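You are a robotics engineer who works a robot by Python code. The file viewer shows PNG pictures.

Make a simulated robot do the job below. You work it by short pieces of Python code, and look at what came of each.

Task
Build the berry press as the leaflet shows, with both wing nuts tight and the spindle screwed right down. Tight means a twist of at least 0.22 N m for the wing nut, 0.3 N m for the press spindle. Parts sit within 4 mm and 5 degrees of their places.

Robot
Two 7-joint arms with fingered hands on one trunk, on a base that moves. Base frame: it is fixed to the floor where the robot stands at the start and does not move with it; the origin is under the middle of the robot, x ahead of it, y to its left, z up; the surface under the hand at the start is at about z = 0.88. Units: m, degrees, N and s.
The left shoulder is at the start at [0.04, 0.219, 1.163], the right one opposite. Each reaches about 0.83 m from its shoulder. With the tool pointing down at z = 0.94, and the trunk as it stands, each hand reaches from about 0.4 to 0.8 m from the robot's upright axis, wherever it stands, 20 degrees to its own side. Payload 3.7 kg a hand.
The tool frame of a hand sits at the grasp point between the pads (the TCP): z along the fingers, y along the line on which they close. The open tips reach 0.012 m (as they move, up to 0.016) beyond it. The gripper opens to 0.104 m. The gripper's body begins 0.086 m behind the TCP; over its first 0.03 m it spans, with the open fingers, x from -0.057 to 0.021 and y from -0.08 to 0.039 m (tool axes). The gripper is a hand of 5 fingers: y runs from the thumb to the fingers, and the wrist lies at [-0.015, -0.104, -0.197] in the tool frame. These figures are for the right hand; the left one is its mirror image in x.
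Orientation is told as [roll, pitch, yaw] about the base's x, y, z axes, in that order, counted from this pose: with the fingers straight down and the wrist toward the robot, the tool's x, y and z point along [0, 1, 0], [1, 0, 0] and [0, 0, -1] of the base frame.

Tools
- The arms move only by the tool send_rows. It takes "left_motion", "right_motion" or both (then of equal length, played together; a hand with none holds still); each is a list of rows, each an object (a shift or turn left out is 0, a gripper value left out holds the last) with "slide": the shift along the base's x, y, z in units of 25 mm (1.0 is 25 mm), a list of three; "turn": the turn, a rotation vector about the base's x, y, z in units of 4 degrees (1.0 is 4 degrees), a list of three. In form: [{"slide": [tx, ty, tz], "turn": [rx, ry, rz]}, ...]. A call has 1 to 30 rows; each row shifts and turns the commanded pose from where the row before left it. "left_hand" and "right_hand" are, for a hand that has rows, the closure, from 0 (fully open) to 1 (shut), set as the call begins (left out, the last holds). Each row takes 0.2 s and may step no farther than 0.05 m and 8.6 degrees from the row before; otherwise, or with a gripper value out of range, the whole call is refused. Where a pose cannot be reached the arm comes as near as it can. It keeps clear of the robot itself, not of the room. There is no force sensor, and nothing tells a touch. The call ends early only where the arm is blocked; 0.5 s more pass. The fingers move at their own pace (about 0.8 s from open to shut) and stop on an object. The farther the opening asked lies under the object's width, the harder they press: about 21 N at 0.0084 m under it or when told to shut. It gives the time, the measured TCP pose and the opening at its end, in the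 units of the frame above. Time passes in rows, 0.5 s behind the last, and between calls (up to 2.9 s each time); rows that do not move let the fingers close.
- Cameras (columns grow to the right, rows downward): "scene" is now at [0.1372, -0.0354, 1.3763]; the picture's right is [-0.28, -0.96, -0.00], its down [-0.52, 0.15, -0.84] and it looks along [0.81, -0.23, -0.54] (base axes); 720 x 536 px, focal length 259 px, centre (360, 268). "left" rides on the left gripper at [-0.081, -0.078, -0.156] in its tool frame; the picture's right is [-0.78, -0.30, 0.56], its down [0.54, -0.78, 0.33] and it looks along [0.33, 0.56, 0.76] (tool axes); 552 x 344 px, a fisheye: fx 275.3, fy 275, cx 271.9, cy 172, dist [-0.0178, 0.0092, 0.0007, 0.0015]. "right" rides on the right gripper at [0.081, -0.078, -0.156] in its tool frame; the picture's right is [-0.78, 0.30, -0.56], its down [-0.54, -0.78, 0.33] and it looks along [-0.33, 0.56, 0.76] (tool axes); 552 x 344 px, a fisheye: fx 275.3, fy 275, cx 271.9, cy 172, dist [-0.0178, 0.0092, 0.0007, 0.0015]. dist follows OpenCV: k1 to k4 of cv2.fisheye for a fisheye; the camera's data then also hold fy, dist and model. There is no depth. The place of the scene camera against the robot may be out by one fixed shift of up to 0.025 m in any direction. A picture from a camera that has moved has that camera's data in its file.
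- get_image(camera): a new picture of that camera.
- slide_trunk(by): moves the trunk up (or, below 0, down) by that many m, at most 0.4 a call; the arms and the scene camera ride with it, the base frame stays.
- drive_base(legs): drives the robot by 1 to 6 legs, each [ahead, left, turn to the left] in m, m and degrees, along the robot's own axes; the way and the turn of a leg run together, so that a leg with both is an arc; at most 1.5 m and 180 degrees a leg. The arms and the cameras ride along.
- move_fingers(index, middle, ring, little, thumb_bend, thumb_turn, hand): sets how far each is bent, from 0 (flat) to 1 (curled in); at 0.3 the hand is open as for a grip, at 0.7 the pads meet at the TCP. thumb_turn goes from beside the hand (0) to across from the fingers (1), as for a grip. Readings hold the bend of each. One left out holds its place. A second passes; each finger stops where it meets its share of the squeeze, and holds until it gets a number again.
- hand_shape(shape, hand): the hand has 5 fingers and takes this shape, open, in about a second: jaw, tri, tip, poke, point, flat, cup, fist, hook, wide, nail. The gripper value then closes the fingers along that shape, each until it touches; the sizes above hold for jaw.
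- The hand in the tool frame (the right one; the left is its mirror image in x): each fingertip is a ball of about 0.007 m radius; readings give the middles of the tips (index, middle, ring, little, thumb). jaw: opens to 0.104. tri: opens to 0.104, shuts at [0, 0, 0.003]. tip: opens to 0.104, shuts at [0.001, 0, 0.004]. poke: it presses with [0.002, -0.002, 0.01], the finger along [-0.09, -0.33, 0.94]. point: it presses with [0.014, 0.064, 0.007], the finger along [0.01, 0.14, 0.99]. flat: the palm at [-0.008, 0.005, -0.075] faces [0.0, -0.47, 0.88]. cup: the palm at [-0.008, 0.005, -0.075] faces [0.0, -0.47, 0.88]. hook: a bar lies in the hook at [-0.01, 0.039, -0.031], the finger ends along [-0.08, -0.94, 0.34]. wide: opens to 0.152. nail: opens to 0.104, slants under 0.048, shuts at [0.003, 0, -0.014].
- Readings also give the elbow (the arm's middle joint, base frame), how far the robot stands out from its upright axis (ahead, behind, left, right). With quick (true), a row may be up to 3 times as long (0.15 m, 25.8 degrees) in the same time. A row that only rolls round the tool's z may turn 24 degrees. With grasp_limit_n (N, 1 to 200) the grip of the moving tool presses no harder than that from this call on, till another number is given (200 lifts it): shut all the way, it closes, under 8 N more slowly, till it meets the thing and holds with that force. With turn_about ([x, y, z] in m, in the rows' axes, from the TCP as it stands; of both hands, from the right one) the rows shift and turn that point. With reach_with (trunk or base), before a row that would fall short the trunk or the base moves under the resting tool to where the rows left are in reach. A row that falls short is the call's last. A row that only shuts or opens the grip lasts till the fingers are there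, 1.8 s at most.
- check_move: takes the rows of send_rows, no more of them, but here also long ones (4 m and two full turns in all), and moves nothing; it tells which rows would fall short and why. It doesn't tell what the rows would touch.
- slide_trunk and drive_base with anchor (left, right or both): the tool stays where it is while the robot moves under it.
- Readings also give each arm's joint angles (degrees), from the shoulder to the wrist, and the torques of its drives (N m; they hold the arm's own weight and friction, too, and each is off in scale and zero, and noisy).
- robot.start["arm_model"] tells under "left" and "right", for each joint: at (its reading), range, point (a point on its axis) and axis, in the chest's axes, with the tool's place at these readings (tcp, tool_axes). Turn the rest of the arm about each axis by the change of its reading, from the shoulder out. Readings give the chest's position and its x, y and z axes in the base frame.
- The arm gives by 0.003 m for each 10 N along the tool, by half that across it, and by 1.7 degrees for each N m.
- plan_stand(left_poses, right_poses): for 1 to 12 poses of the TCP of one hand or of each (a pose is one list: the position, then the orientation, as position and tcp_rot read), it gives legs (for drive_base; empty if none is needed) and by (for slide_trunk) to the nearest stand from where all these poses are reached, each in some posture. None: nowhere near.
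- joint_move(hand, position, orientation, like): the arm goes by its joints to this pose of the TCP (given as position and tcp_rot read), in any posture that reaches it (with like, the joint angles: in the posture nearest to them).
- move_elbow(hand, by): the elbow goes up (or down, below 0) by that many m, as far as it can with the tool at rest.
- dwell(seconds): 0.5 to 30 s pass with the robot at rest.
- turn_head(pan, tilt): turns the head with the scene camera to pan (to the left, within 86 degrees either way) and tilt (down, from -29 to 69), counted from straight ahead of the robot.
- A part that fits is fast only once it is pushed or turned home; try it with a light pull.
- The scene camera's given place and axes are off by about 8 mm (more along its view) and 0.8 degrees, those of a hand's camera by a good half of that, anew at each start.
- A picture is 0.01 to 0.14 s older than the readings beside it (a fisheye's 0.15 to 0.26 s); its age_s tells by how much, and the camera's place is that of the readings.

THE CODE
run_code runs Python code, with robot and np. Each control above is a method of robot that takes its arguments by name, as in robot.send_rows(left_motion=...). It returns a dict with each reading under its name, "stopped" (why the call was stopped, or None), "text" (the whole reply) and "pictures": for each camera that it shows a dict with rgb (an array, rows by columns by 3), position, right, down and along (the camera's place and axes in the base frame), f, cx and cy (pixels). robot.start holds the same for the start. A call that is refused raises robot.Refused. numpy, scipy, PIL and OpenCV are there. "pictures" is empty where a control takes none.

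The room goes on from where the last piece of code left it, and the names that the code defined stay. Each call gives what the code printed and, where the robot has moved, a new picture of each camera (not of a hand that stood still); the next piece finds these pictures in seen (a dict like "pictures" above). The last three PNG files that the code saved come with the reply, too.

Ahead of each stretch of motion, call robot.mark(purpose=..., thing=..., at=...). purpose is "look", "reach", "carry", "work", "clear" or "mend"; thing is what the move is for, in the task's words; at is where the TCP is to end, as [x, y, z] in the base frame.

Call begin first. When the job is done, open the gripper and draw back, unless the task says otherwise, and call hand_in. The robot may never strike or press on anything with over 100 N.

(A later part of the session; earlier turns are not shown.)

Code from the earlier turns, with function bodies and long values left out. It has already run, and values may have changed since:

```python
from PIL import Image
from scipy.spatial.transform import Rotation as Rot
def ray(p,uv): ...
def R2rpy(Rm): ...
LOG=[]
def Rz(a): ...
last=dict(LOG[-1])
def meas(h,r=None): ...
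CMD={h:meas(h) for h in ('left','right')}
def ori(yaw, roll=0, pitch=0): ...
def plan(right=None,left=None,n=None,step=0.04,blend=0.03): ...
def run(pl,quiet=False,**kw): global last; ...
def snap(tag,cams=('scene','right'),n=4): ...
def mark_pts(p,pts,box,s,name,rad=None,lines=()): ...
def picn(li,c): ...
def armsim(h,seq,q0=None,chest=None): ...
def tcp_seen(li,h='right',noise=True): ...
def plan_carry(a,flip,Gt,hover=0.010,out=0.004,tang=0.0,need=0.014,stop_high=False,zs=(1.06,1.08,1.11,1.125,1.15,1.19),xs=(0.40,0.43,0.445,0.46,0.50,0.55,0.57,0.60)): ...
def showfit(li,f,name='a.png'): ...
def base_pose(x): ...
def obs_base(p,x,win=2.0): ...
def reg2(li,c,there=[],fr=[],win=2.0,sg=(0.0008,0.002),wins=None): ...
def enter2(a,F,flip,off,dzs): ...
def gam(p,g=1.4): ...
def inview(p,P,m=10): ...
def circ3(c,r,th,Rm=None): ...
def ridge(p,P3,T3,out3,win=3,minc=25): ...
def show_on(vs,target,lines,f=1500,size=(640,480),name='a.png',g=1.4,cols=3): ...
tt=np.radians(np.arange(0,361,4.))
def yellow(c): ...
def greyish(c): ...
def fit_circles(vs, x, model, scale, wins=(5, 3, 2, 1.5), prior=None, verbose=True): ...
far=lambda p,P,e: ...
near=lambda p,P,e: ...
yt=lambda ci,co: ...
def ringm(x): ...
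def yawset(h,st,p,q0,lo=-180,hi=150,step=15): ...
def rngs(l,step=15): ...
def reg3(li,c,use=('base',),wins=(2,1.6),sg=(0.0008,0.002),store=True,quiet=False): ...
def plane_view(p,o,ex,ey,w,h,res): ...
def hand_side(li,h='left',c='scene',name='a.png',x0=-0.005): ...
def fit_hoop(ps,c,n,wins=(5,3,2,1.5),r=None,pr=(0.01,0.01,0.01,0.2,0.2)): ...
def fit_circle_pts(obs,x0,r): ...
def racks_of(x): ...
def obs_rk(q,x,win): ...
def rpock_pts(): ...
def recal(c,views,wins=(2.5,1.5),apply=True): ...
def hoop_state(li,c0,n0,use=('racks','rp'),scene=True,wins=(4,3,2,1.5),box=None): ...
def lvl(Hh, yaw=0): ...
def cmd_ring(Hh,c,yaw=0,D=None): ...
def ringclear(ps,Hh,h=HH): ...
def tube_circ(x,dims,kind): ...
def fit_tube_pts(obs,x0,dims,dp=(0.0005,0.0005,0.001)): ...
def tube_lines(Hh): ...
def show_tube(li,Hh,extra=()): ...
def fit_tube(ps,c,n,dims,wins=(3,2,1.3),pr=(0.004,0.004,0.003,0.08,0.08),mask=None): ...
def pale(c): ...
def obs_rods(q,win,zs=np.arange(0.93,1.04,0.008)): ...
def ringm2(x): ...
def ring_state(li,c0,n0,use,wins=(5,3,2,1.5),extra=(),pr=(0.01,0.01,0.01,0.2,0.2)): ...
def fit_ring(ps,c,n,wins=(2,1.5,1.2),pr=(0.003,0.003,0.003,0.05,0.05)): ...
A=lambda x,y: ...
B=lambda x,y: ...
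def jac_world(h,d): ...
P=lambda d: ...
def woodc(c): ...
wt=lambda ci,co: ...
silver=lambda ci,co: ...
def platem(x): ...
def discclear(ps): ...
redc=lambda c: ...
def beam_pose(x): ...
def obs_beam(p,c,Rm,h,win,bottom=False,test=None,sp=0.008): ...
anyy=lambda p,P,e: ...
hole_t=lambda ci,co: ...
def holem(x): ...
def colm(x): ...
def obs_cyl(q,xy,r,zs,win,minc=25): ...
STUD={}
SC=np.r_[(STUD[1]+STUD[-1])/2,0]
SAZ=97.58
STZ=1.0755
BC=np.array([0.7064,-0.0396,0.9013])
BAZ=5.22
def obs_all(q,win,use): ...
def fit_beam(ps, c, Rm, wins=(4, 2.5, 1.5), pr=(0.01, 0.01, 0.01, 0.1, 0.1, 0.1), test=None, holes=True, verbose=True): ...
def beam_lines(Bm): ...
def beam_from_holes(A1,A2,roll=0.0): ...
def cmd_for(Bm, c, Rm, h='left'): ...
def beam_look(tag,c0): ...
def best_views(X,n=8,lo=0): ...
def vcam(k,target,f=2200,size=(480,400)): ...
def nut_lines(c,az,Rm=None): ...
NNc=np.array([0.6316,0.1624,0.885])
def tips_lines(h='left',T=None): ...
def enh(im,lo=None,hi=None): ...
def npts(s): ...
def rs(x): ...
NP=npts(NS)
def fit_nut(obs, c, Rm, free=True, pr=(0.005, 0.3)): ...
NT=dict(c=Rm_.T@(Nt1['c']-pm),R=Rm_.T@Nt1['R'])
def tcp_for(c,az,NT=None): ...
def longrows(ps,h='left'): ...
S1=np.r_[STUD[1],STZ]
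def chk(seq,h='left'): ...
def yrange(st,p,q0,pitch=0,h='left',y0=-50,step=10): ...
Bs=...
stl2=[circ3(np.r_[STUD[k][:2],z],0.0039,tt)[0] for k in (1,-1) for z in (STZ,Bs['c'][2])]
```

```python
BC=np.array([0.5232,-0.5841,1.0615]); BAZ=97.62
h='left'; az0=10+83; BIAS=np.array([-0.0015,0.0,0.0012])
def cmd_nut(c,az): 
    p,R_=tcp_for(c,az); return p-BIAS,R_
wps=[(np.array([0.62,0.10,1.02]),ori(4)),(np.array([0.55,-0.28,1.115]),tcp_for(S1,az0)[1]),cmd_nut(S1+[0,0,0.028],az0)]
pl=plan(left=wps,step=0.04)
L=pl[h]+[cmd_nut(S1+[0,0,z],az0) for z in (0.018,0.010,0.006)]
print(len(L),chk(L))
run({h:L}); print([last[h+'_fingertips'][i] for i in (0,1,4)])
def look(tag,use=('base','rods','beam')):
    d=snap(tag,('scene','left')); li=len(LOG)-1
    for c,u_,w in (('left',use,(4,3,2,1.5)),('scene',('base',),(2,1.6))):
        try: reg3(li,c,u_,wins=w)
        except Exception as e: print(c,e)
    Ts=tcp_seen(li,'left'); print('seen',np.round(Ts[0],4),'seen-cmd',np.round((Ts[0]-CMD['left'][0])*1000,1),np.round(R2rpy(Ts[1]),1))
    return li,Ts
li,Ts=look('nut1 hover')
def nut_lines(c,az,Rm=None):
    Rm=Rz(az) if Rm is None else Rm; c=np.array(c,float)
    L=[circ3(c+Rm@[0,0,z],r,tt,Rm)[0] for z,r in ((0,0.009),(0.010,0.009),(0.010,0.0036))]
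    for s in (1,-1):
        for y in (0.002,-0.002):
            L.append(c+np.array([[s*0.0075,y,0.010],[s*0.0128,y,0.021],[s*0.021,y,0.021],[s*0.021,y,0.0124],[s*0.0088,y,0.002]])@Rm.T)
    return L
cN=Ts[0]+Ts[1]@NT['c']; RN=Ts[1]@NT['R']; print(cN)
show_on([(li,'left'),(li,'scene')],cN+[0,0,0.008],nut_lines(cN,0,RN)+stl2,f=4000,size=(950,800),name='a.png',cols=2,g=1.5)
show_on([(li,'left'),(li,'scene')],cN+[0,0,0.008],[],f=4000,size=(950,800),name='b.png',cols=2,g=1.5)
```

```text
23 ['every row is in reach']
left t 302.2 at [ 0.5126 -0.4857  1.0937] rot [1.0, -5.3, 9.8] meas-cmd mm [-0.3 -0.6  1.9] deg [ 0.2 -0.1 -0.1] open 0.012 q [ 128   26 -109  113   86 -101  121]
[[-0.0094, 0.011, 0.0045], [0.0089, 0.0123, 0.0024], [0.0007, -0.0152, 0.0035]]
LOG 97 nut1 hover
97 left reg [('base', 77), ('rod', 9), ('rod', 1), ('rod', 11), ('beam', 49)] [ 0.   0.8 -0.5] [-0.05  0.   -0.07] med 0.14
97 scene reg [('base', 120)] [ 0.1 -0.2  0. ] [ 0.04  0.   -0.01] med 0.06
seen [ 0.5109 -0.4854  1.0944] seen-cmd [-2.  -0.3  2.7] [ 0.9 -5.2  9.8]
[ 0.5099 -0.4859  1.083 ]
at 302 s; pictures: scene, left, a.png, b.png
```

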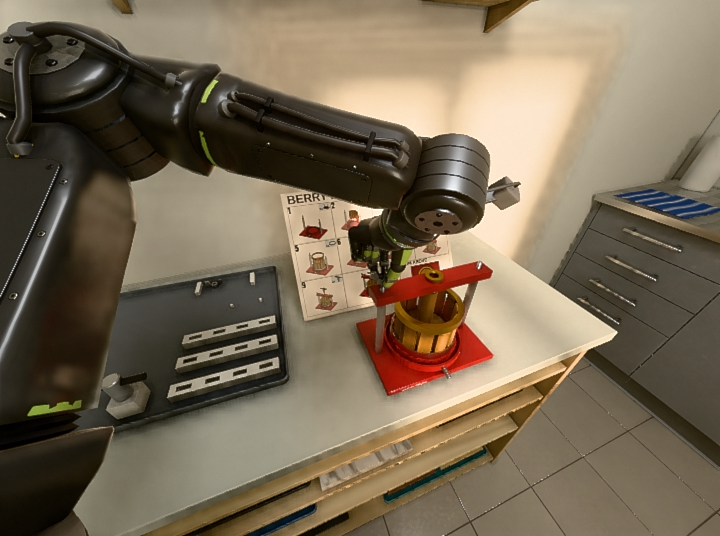

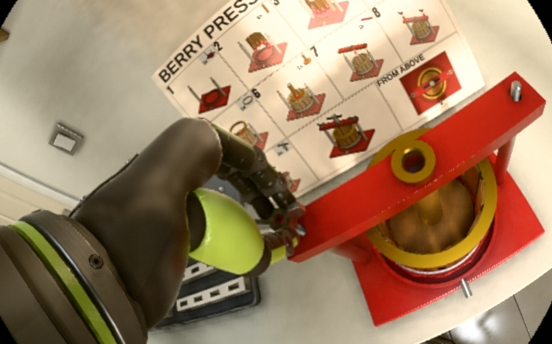

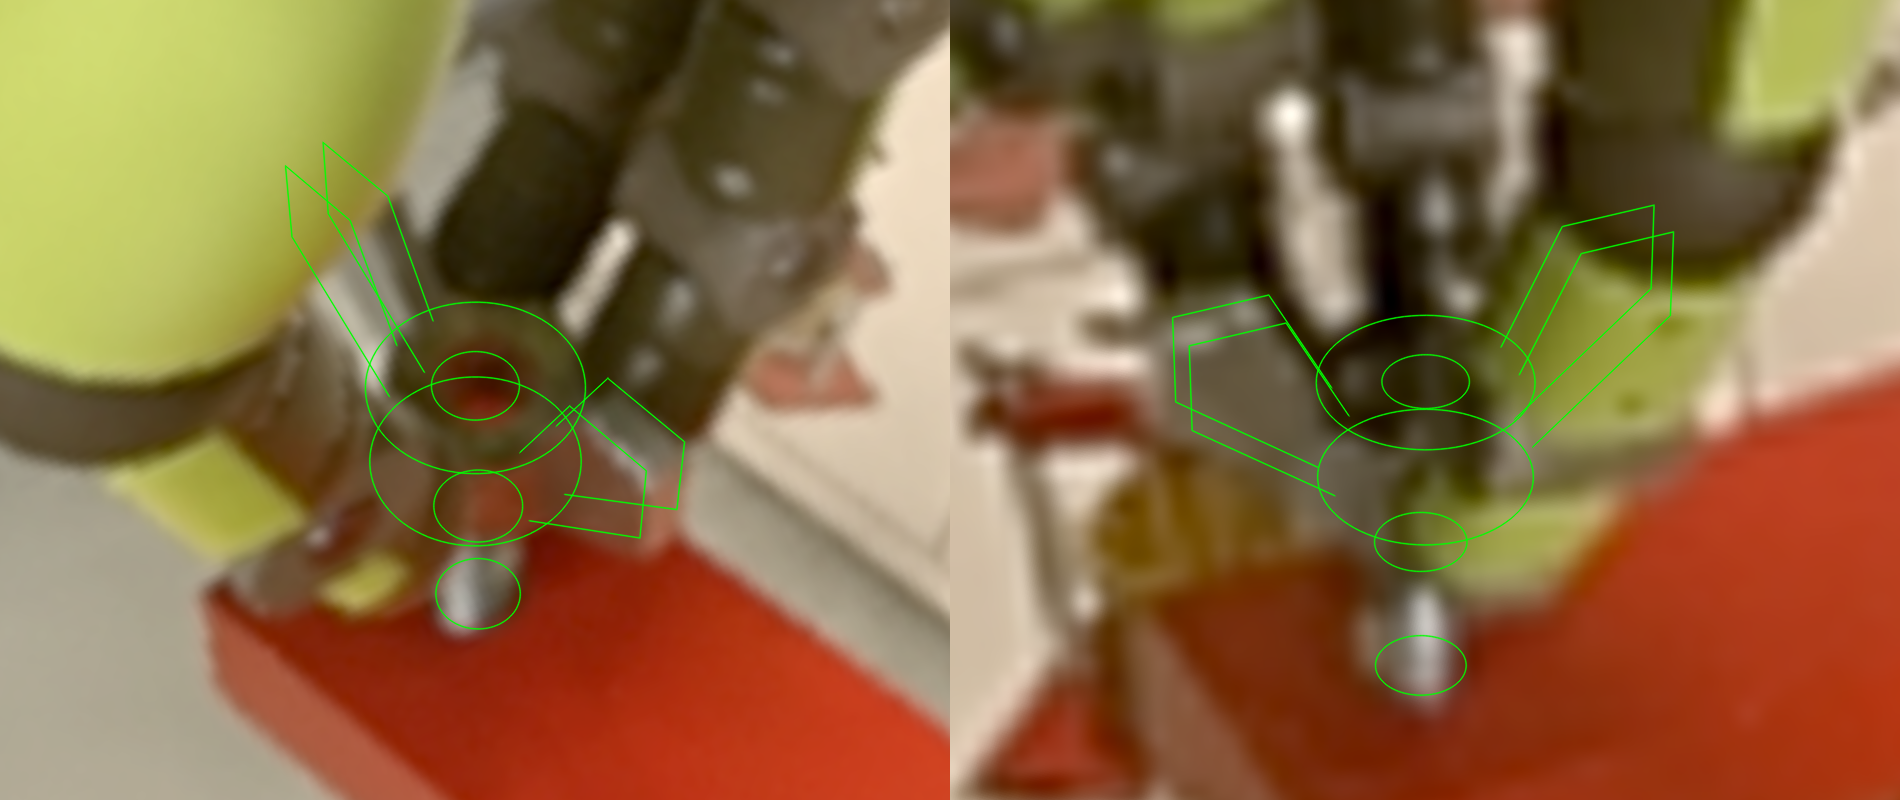

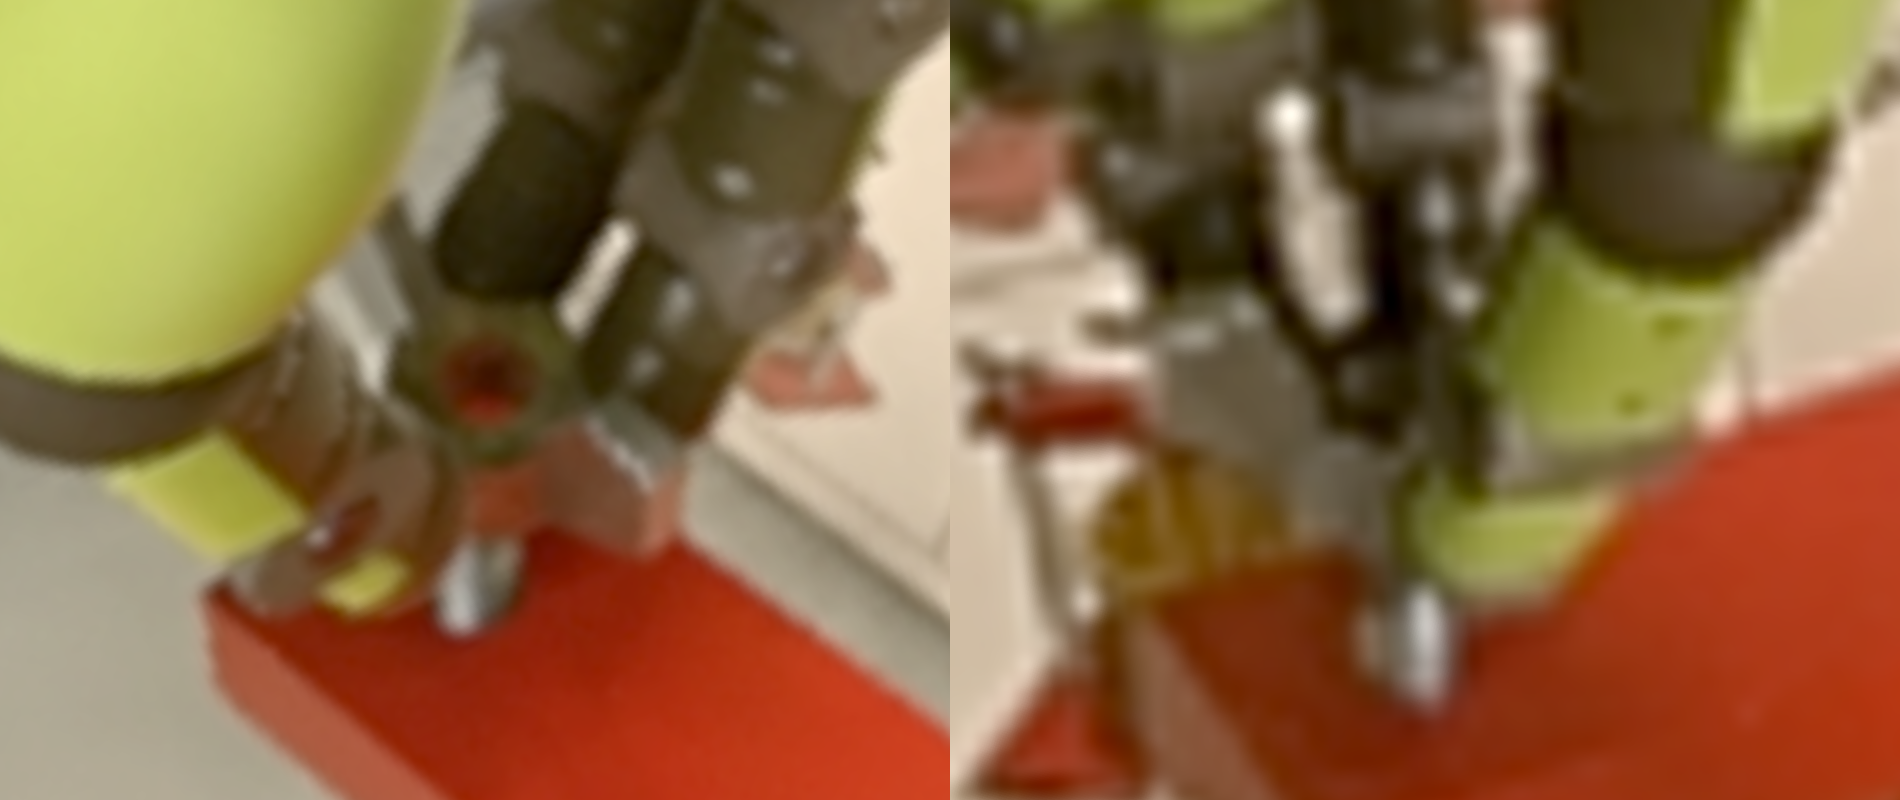

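```python
li=97; Tn=cN+[0,0,0.008]
qa=vcam((li,'left'),Tn,4000,(950,800)); qb=vcam((li,'scene'),Tn,4000,(950,800))
o97={'hole':(485,380),'inm+':(587,425),'inm-':(620,395),'outm+':(648,490),'outm-':(686,455),'botm+':(643,552),'botm-':(679,528),'rootp+':(410,335),'rootp-':(450,305)}
s97={'midp0':(260,320),'outp+':(218,345),'botp+':(215,425)}
Na=fit_nut([(qa,o97,12.)],cN,RN)
Nb=fit_nut([(qa,o97,12.),(qb,s97,12.)],cN,RN,free=False)
show_on([(li,'left'),(li,'scene')],Tn,nut_lines(Nb['c'],0,Nb['R'])+stl2,f=4000,size=(950,800),name='a.png',cols=2,g=1.5)
ims=[]
for k in (94,95,96,97):
    p=LOG[k]['pics']['left']; ims.append(enh(mark_pts(p,[],(255,190,315,250),8,None),10,150))
Image.fromarray(np.hstack(ims)).save('b.png')
print(S1)
```

```text
nut underside [ 0.5113 -0.4854  1.0832] hole top [ 0.511  -0.4862  1.0931] axis lean xy deg [-1.7 -4.5] az 90.2 rms mm 0.32 sd deg [0.9 1.4 0.7]
nut underside [ 0.5132 -0.4832  1.0797] hole top [ 0.5127 -0.4841  1.0896] axis lean xy deg [-2.5 -5.1] az 91.4 rms mm 0.32 sd deg [0.7 1.1 0.5]
[ 0.5105 -0.4856  1.0755]
at 302 s; pictures: a.png, b.png
```

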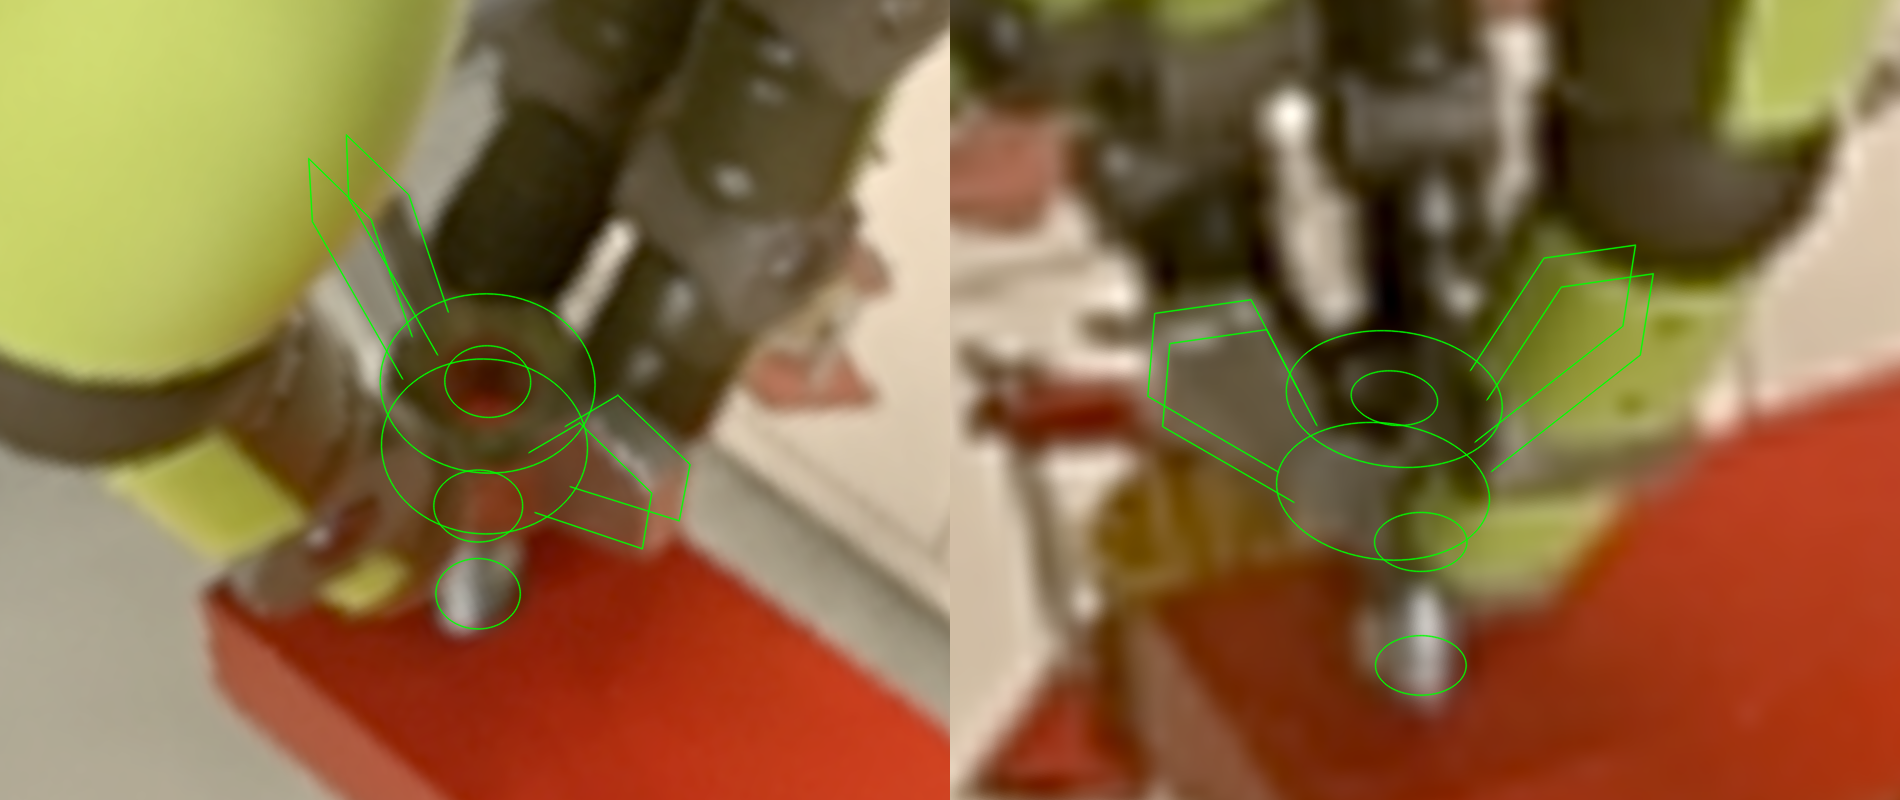

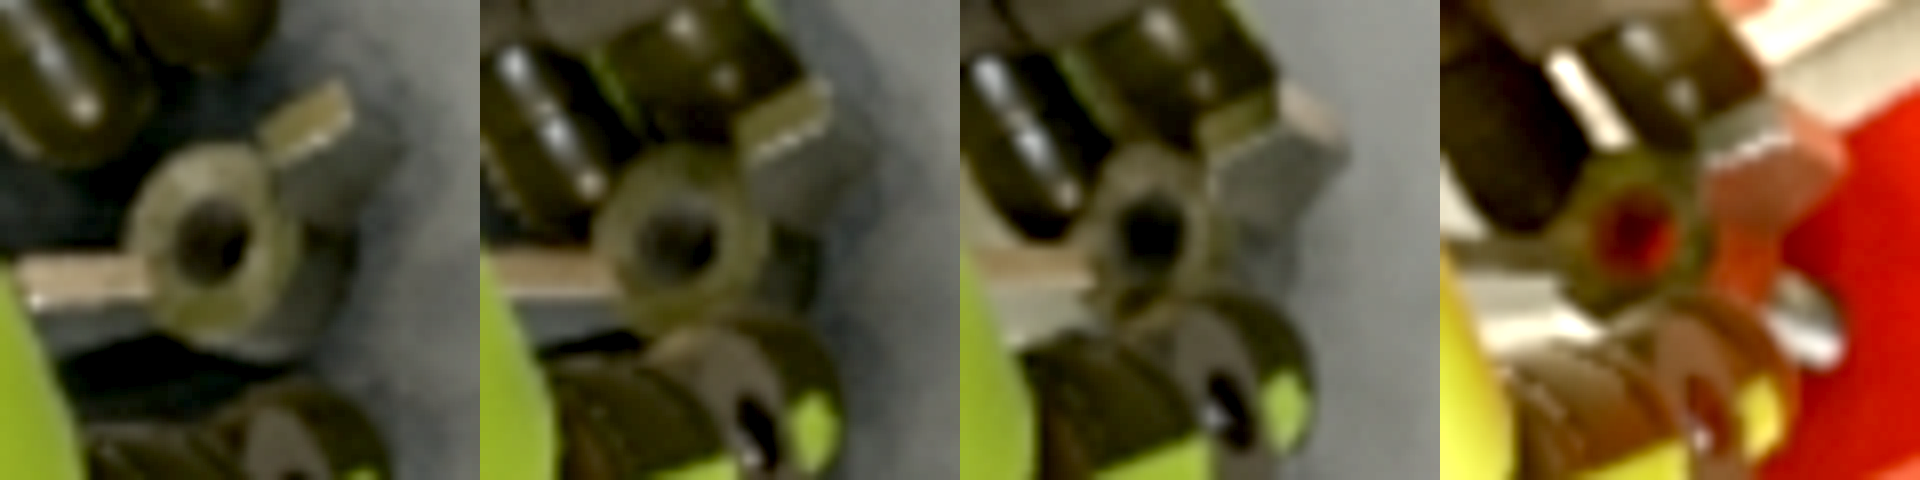

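```python
def in_tool(X,Ts): return Ts[1].T@(X-Ts[0])
for Nn in (Na,Nb): print(np.round(in_tool(Nn['c']+Nn['R']@NP['hole'],Ts)*1000,1))
for k,uv in ((94,(210,240)),(95,(198,238)),(96,(188,232)),(97,(195,235))):
    p=picn(k,'left'); T_=tcp_seen(k,'left'); u_=np.array([255,190])+(np.array(uv)+0.5)/8-0.5
    o=in_tool(p['position'],T_); dd=T_[1].T@ray(p,u_)
    print(k,[np.round((o+dd*(z-o[2])/dd[2])*1000,1).tolist() for z in (0.0,0.002,0.004,0.006)])
print(in_tool(NNc+[0,0,0.01],(np.array([0.6308,0.1622,0.8975]),meas('left')[1]*0+ori(4))))
ps_=picn(97,'scene'); 
Image.fromarray(np.hstack([enh(vcam((97,'scene'),Tn,4000,(950,800))['rgb'],10,160),mark_pts(qb,[],(0,0,950,800),1,None,lines=tips_lines('left',Ts)+nut_lines(Na['c'],0,Na['R']))])).save('a.png')
```

```text
[-0.8 -0.2  1.3]
[0.9 1.6 5. ]
94 [[-2.8, -2.1, -0.0], [-1.8, -1.1, 2.0], [-0.9, -0.1, 4.0], [0.0, 0.8, 6.0]]
95 [[-1.8, -1.3, 0.0], [-0.8, -0.4, 2.0], [0.1, 0.6, 4.0], [1.1, 1.6, 6.0]]
96 [[-1.1, -0.3, 0.0], [-0.1, 0.6, 2.0], [0.8, 1.6, 4.0], [1.8, 2.6, 6.0]]
97 [[-1.6, -0.9, 0.0], [-0.7, 0.1, 2.0], [0.3, 1.0, 4.0], [1.3, 2.0, 6.0]]
[0.0001 0.0008 0.0025]
at 302 s; pictures: a.png
```

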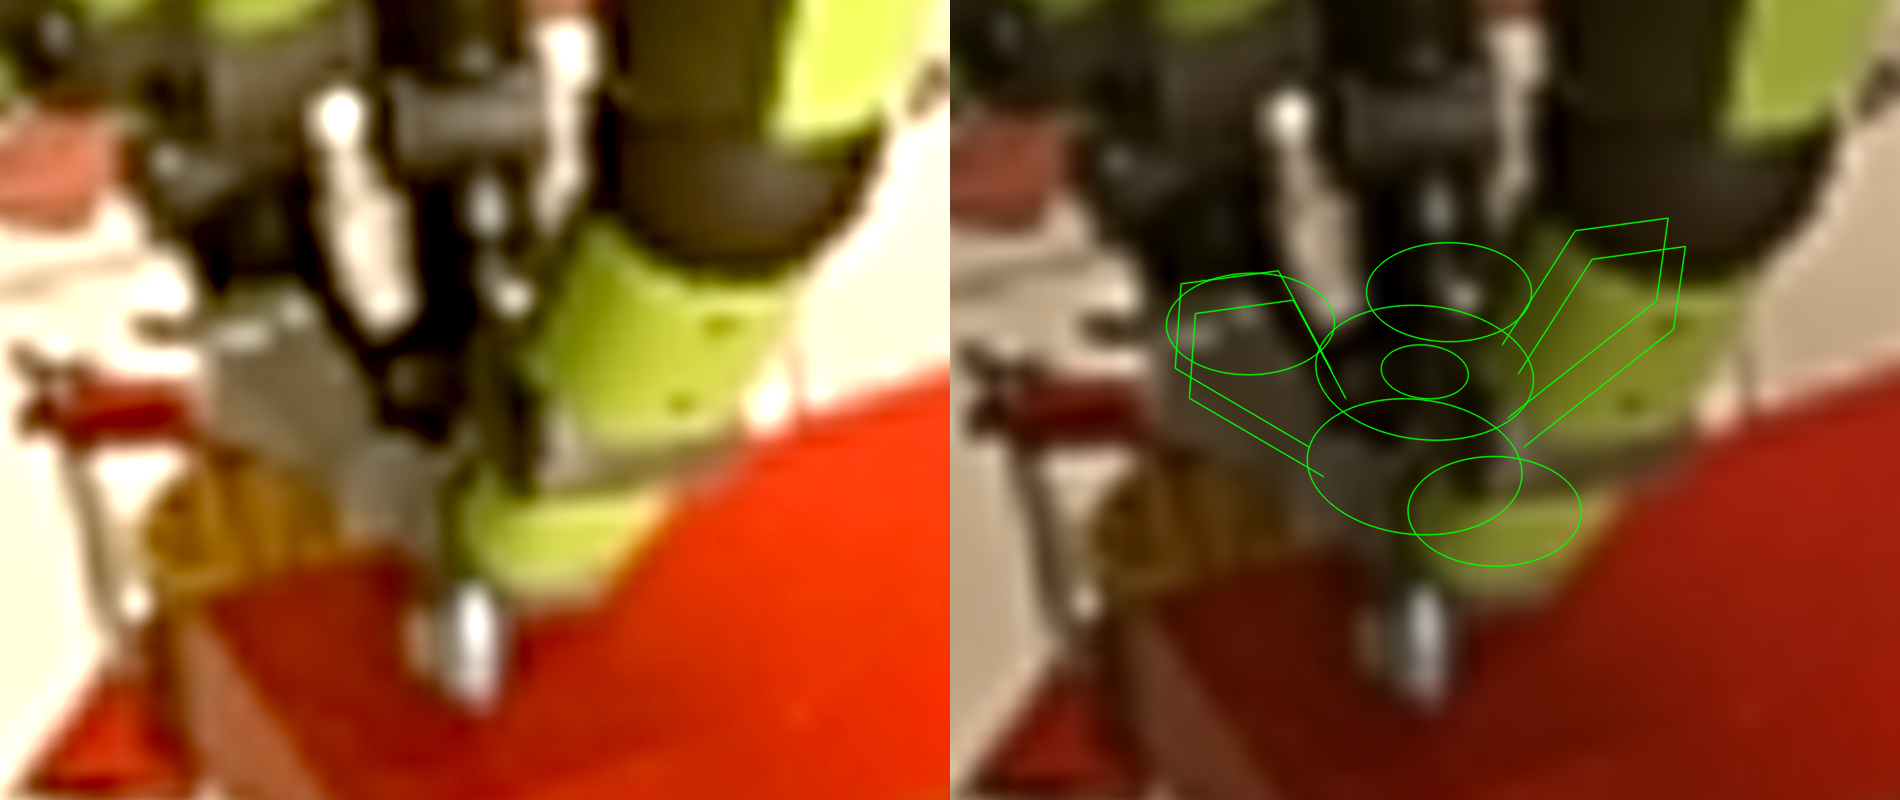

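```python
Nn=dict(c=0.85*Nb['c']+0.15*Na['c'],R=Nb['R'])
azn=float(np.degrees(np.arctan2(Nn['R'][1,0],Nn['R'][0,0])))
p2,R2=cmd_for(Nn,S1+[0,0,0.0012],Rz(azn)); print(p2-CMD['left'][0],R2rpy(R2))
p1,R1=CMD['left']
L=[(p1+(p2-p1)*np.array([a,a,b]),Rot.from_rotvec(Rot.from_matrix(R2@R1.T).as_rotvec()*a).as_matrix()@R1) for a,b in ((0.45,0.1),(0.9,0.5),(1,1))]
run({'left':L}); print([last[h+'_fingertips'][i] for i in (0,1,4)],last['left_joint torques'])
NT=dict(c=in_tool(Nn['c'],Ts),R=Ts[1].T@Nn['R'])
li,Ts=look('nut1 at tip')
cN=Ts[0]+Ts[1]@NT['c']; RN=Ts[1]@NT['R']; print(cN,np.degrees(RN[:2,2]))
Tn=cN+[0,0,0.008]
show_on([(li,'left'),(li,'scene')],Tn,nut_lines(cN,0,RN)+stl2,f=4000,size=(950,800),name='a.png',cols=2,g=1.5)
show_on([(li,'left'),(li,'scene')],Tn,[],f=4000,size=(950,800),name='b.png',cols=2,g=1.5)
```

```text
[-0.0019 -0.0011 -0.0034] [-3.7788 -1.8171 10.3118]
left t 303.1 at [ 0.5106 -0.4859  1.0894] rot [-3.8, -2.1, 10.3] meas-cmd mm [-0.4  0.2  1. ] deg [ 0.  -0.3 -0. ] open 0.012 q [ 127   30 -108  115   85  -98  124]
[[-0.0094, 0.011, 0.0045], [0.0089, 0.0123, 0.0024], [0.0007, -0.0152, 0.0035]] [11.73, -0.64, 6.66, -2.11, -0.37, -0.23, 0.01]
LOG 98 nut1 at tip
98 left reg [('base', 73), ('rod', 5), ('rod', 10), ('beam', 45)] [-1.   1.5 -0. ] [-0.03 -0.21  0.11] med 0.25
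98 scene reg [('base', 124)] [ 0.  -0.2  0.1] [ 0.04 -0.   -0.01] med 0.05
seen [ 0.5102 -0.484   1.0912] seen-cmd [-0.8  2.1  2.8] [-3.4 -2.2 10.4]
[ 0.5116 -0.4834  1.0768] [-0.2115 -0.3512]
at 303 s; pictures: scene, left, a.png, b.png
```

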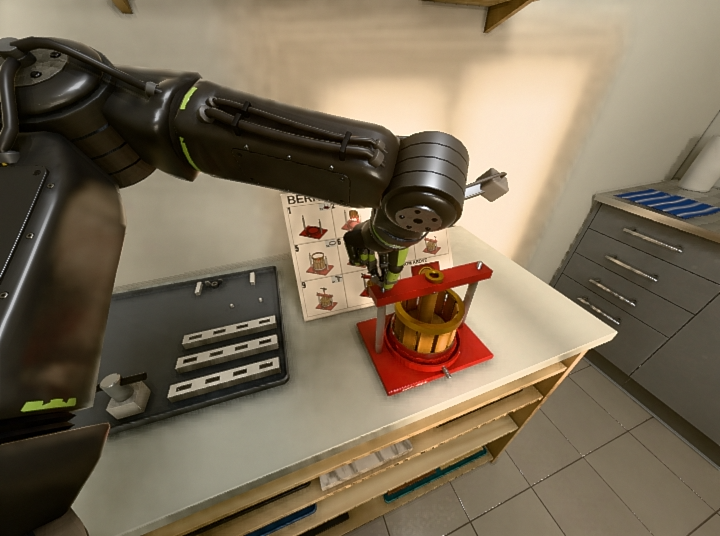

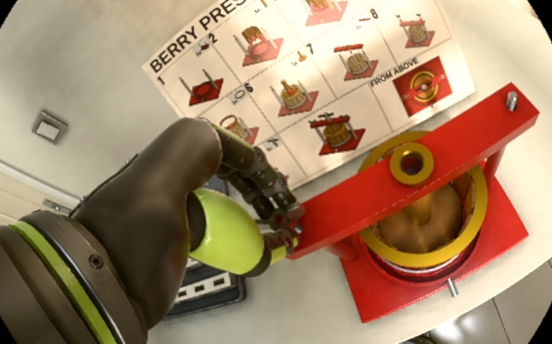

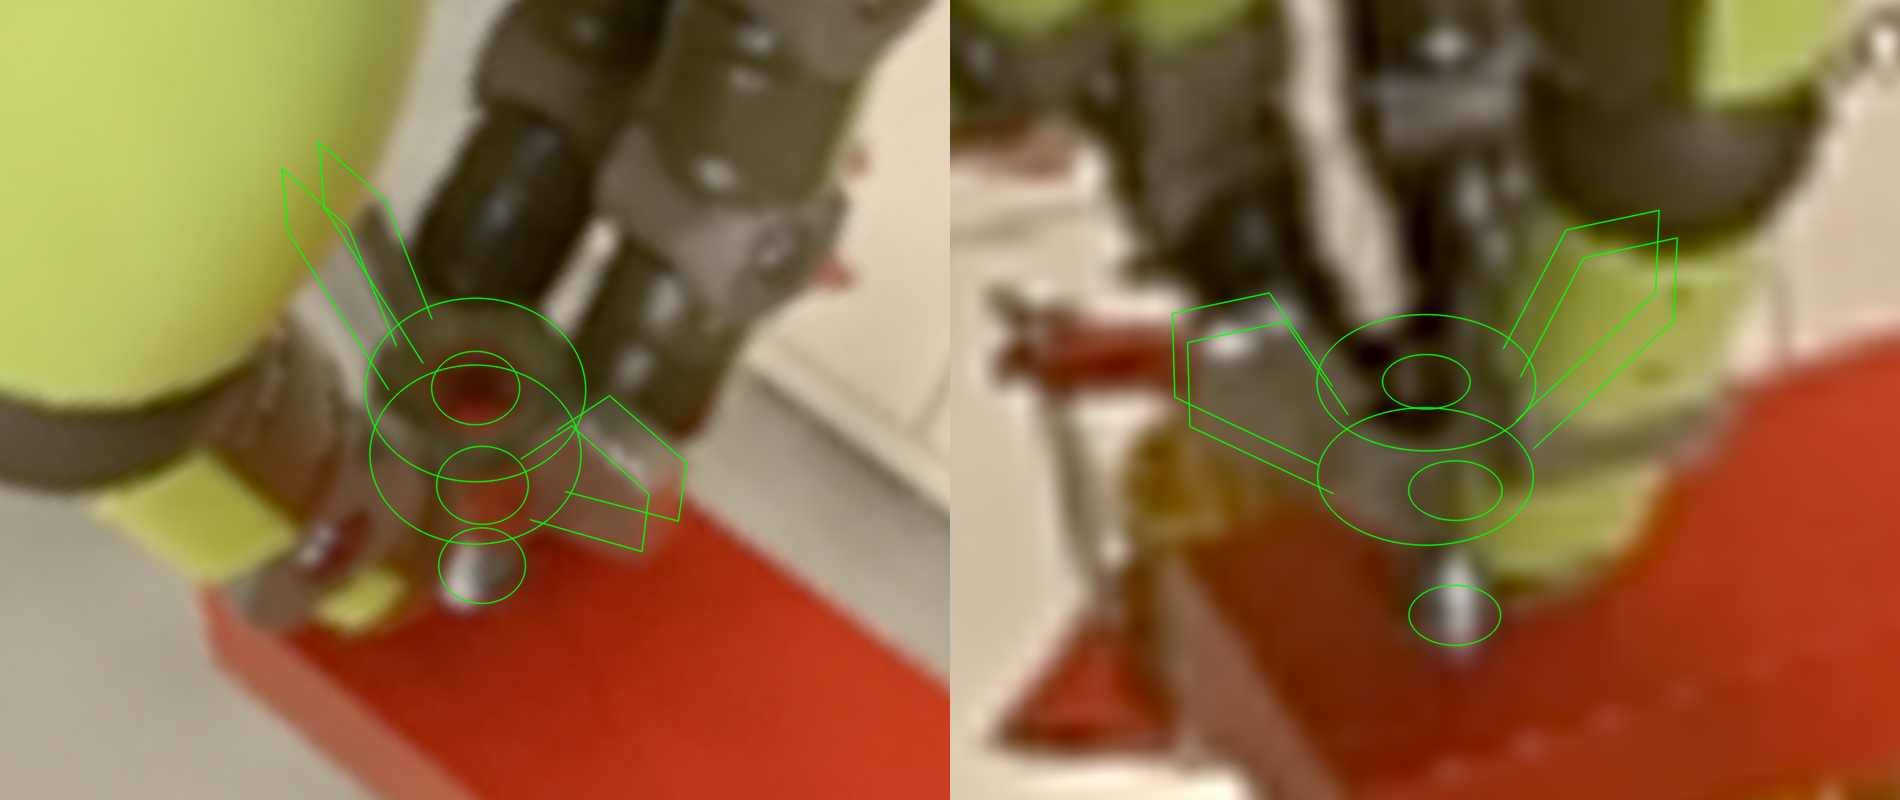

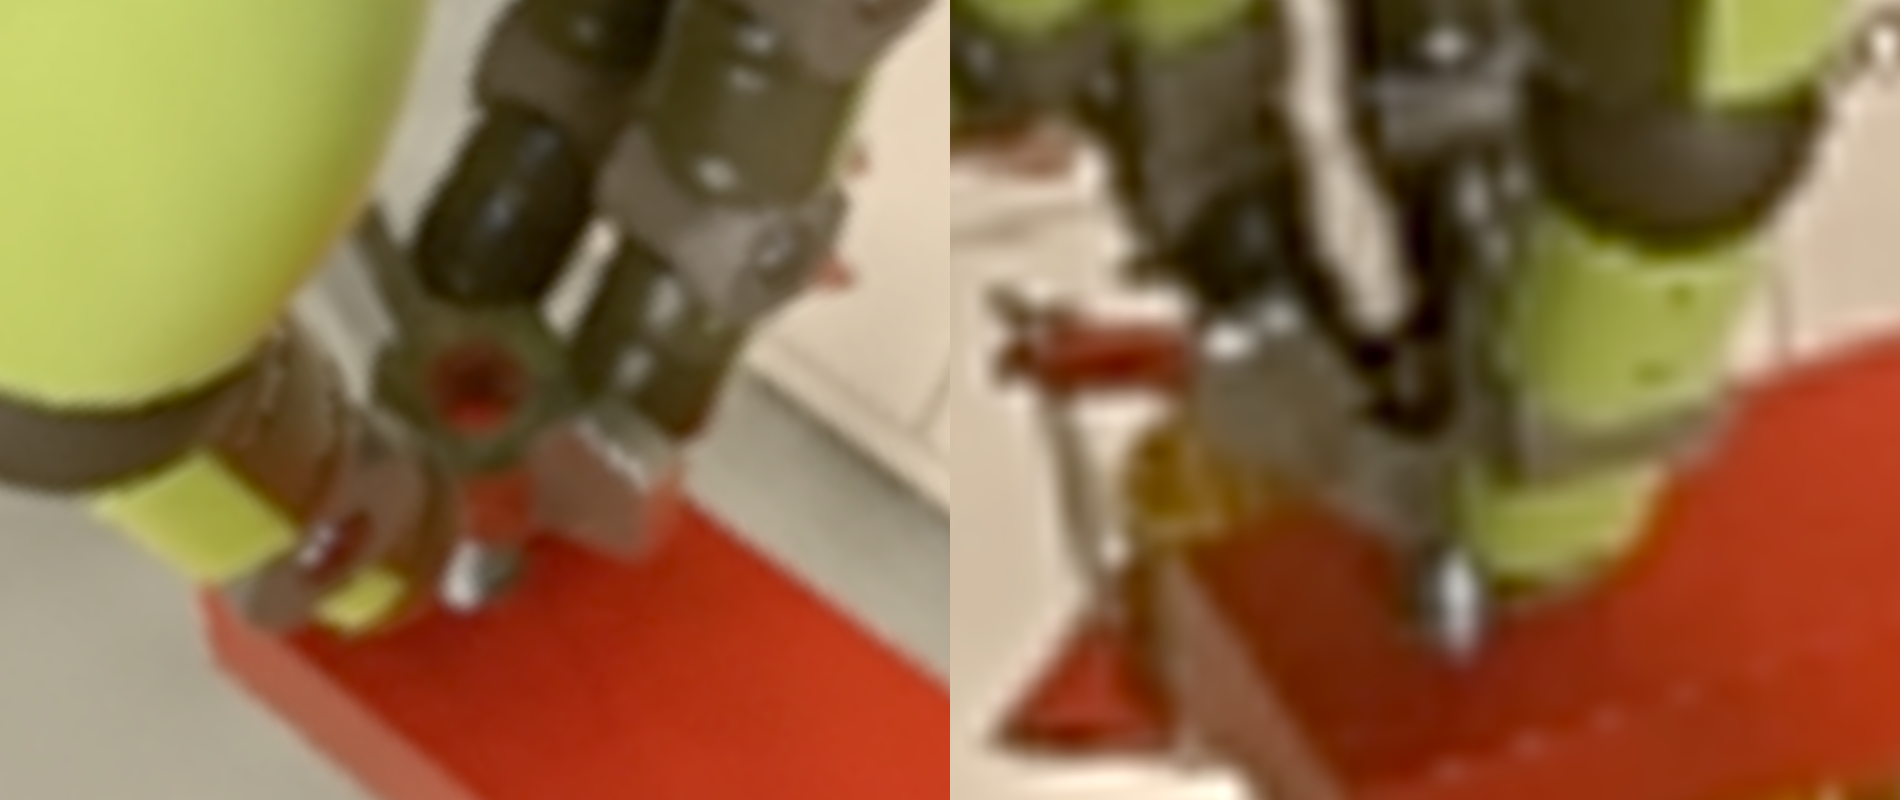

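```python
qa=vcam((li,'left'),Tn,4000,(950,800)); qb=vcam((li,'scene'),Tn,4000,(950,800))
o98={'hole':(476,386),'inm+':(578,428),'inm-':(610,397),'outm+':(643,490),'outm-':(683,457),'botm+':(638,555),'botm-':(675,528),'rootp+':(396,342),'rootp-':(433,312)}
s98={'midp0':(298,327),'outp+':(252,352),'botp+':(250,428)}
Nc=fit_nut([(qa,o98,12.),(qb,s98,12.)],cN,RN,free=False)
print(np.round(in_tool(Nc['c']+Nc['R']@NP['hole'],Ts)*1000,1))
# check the registration on the two studs in the hand camera
show_on([(li,'left'),(97,'left')],np.r_[STUD[-1],1.068],stl2+beam_lines(dict(c=BC,R=Rz(BAZ))),f=4000,size=(640,500),name='b.png',cols=2,g=1.2)
show_on([(li,'left'),(li,'scene')],Tn,nut_lines(Nc['c'],0,Nc['R'])+stl2+beam_lines(dict(c=BC,R=Rz(BAZ))),f=4000,size=(950,800),name='a.png',cols=2,g=1.5)
```

```text
nut underside [ 0.5118 -0.484   1.0776] hole top [ 0.5112 -0.484   1.0875] axis lean xy deg [-3.9  0.2] az 92.7 rms mm 0.47 sd deg [0.6 1.1 0.5]
[0.1 0.8 3.7]
at 303 s; pictures: b.png, a.png
```

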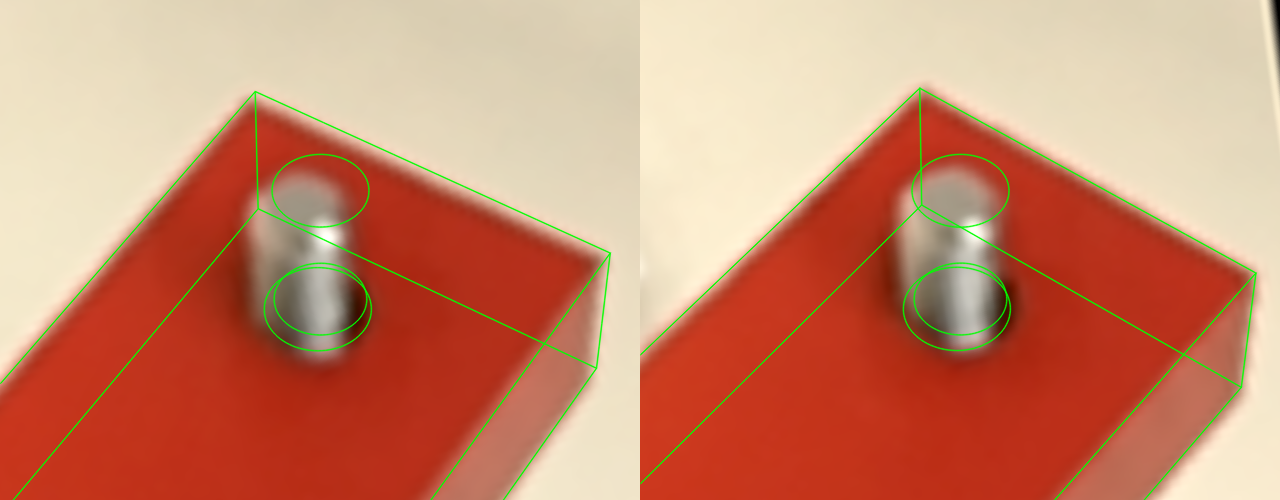

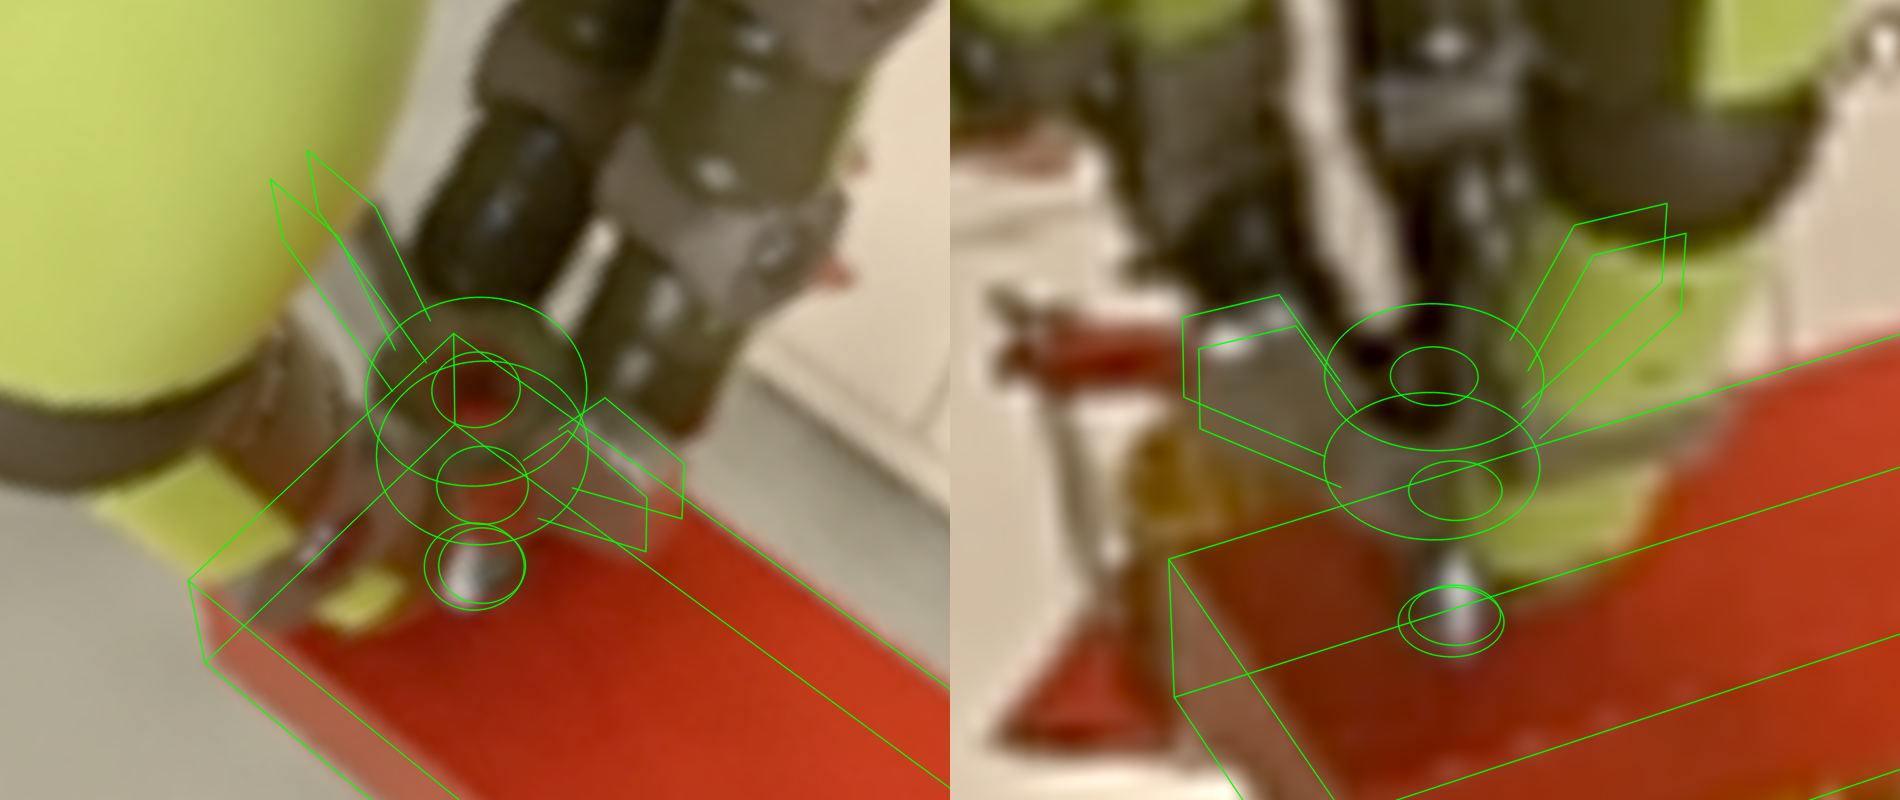

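```python
Nn=dict(c=np.array([0.5114,-0.4845,1.0773]),R=Rot.from_rotvec([0,np.radians(-2.0),0]).as_matrix()@Rz(92.7))
p1,R1=CMD['left']
p2,R2=cmd_for(Nn,S1+[0,0,-0.0025],Rz(92.7)); print(p2-p1,R2rpy(R2))
tq0=np.array(last['left_joint torques'])
L=[(p1+(p2-p1)*np.array([a,a,b]),Rot.from_rotvec(Rot.from_matrix(R2@R1.T).as_rotvec()*a).as_matrix()@R1) for a,b in ((0.8,0.1),(1,0.5),(1,1))]
run({'left':L}); print([last[h+'_fingertips'][i] for i in (0,1,4)],np.array(last['left_joint torques'])-tq0)
NT=dict(c=np.array([0.0003,0.001,0.004])-(Ts[1].T@Nn['R'])@NP['hole'],R=Ts[1].T@Nn['R'])
li,Ts=look('nut1 on tip')
cN=Ts[0]+Ts[1]@NT['c']; RN=Ts[1]@NT['R']; print(cN,np.degrees(RN[:2,2]))
Tn=S1+[0,0,0.008]
show_on([(li,'left'),(li,'scene')],Tn,nut_lines(cN,0,RN)+stl2,f=4000,size=(950,800),name='a.png',cols=2,g=1.5)
show_on([(li,'left'),(li,'scene')],Tn,[],f=4000,size=(950,800),name='b.png',cols=2,g=1.5)
```

```text
[-0.0006 -0.0011 -0.0043] [-3.4209  0.1507 10.3066]
left t 304.5 at [ 0.5096 -0.4873  1.0856] rot [-3.1, 0.1, 10.6] meas-cmd mm [-0.9 -0.   1.5] deg [0.3 0.  0.3] open 0.0122 q [ 126   30 -108  114   86  -97  123]
[[-0.0084, 0.0107, 0.0039], [0.0089, 0.0123, 0.0024], [0.0007, -0.0152, 0.0035]] [ 1.27 -1.07  0.03 -0.46  0.05  0.33 -0.02]
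LOG 99 nut1 on tip
99 left reg [('base', 73), ('rod', 7), ('rod', 11), ('beam', 44)] [-1.1  0.6  0.2] [-0.08 -0.06 -0.02] med 0.2
99 scene reg [('base', 122)] [ 0.  -0.2  0. ] [ 0.04 -0.   -0.02] med 0.06
seen [ 0.5088 -0.4864  1.0864] seen-cmd [-1.7  0.8  2.4] [-3.   0.1 10.6]
[ 0.5097 -0.4862  1.0725] [0.3487 0.0376]
at 305 s; pictures: scene, left, a.png, b.png
```

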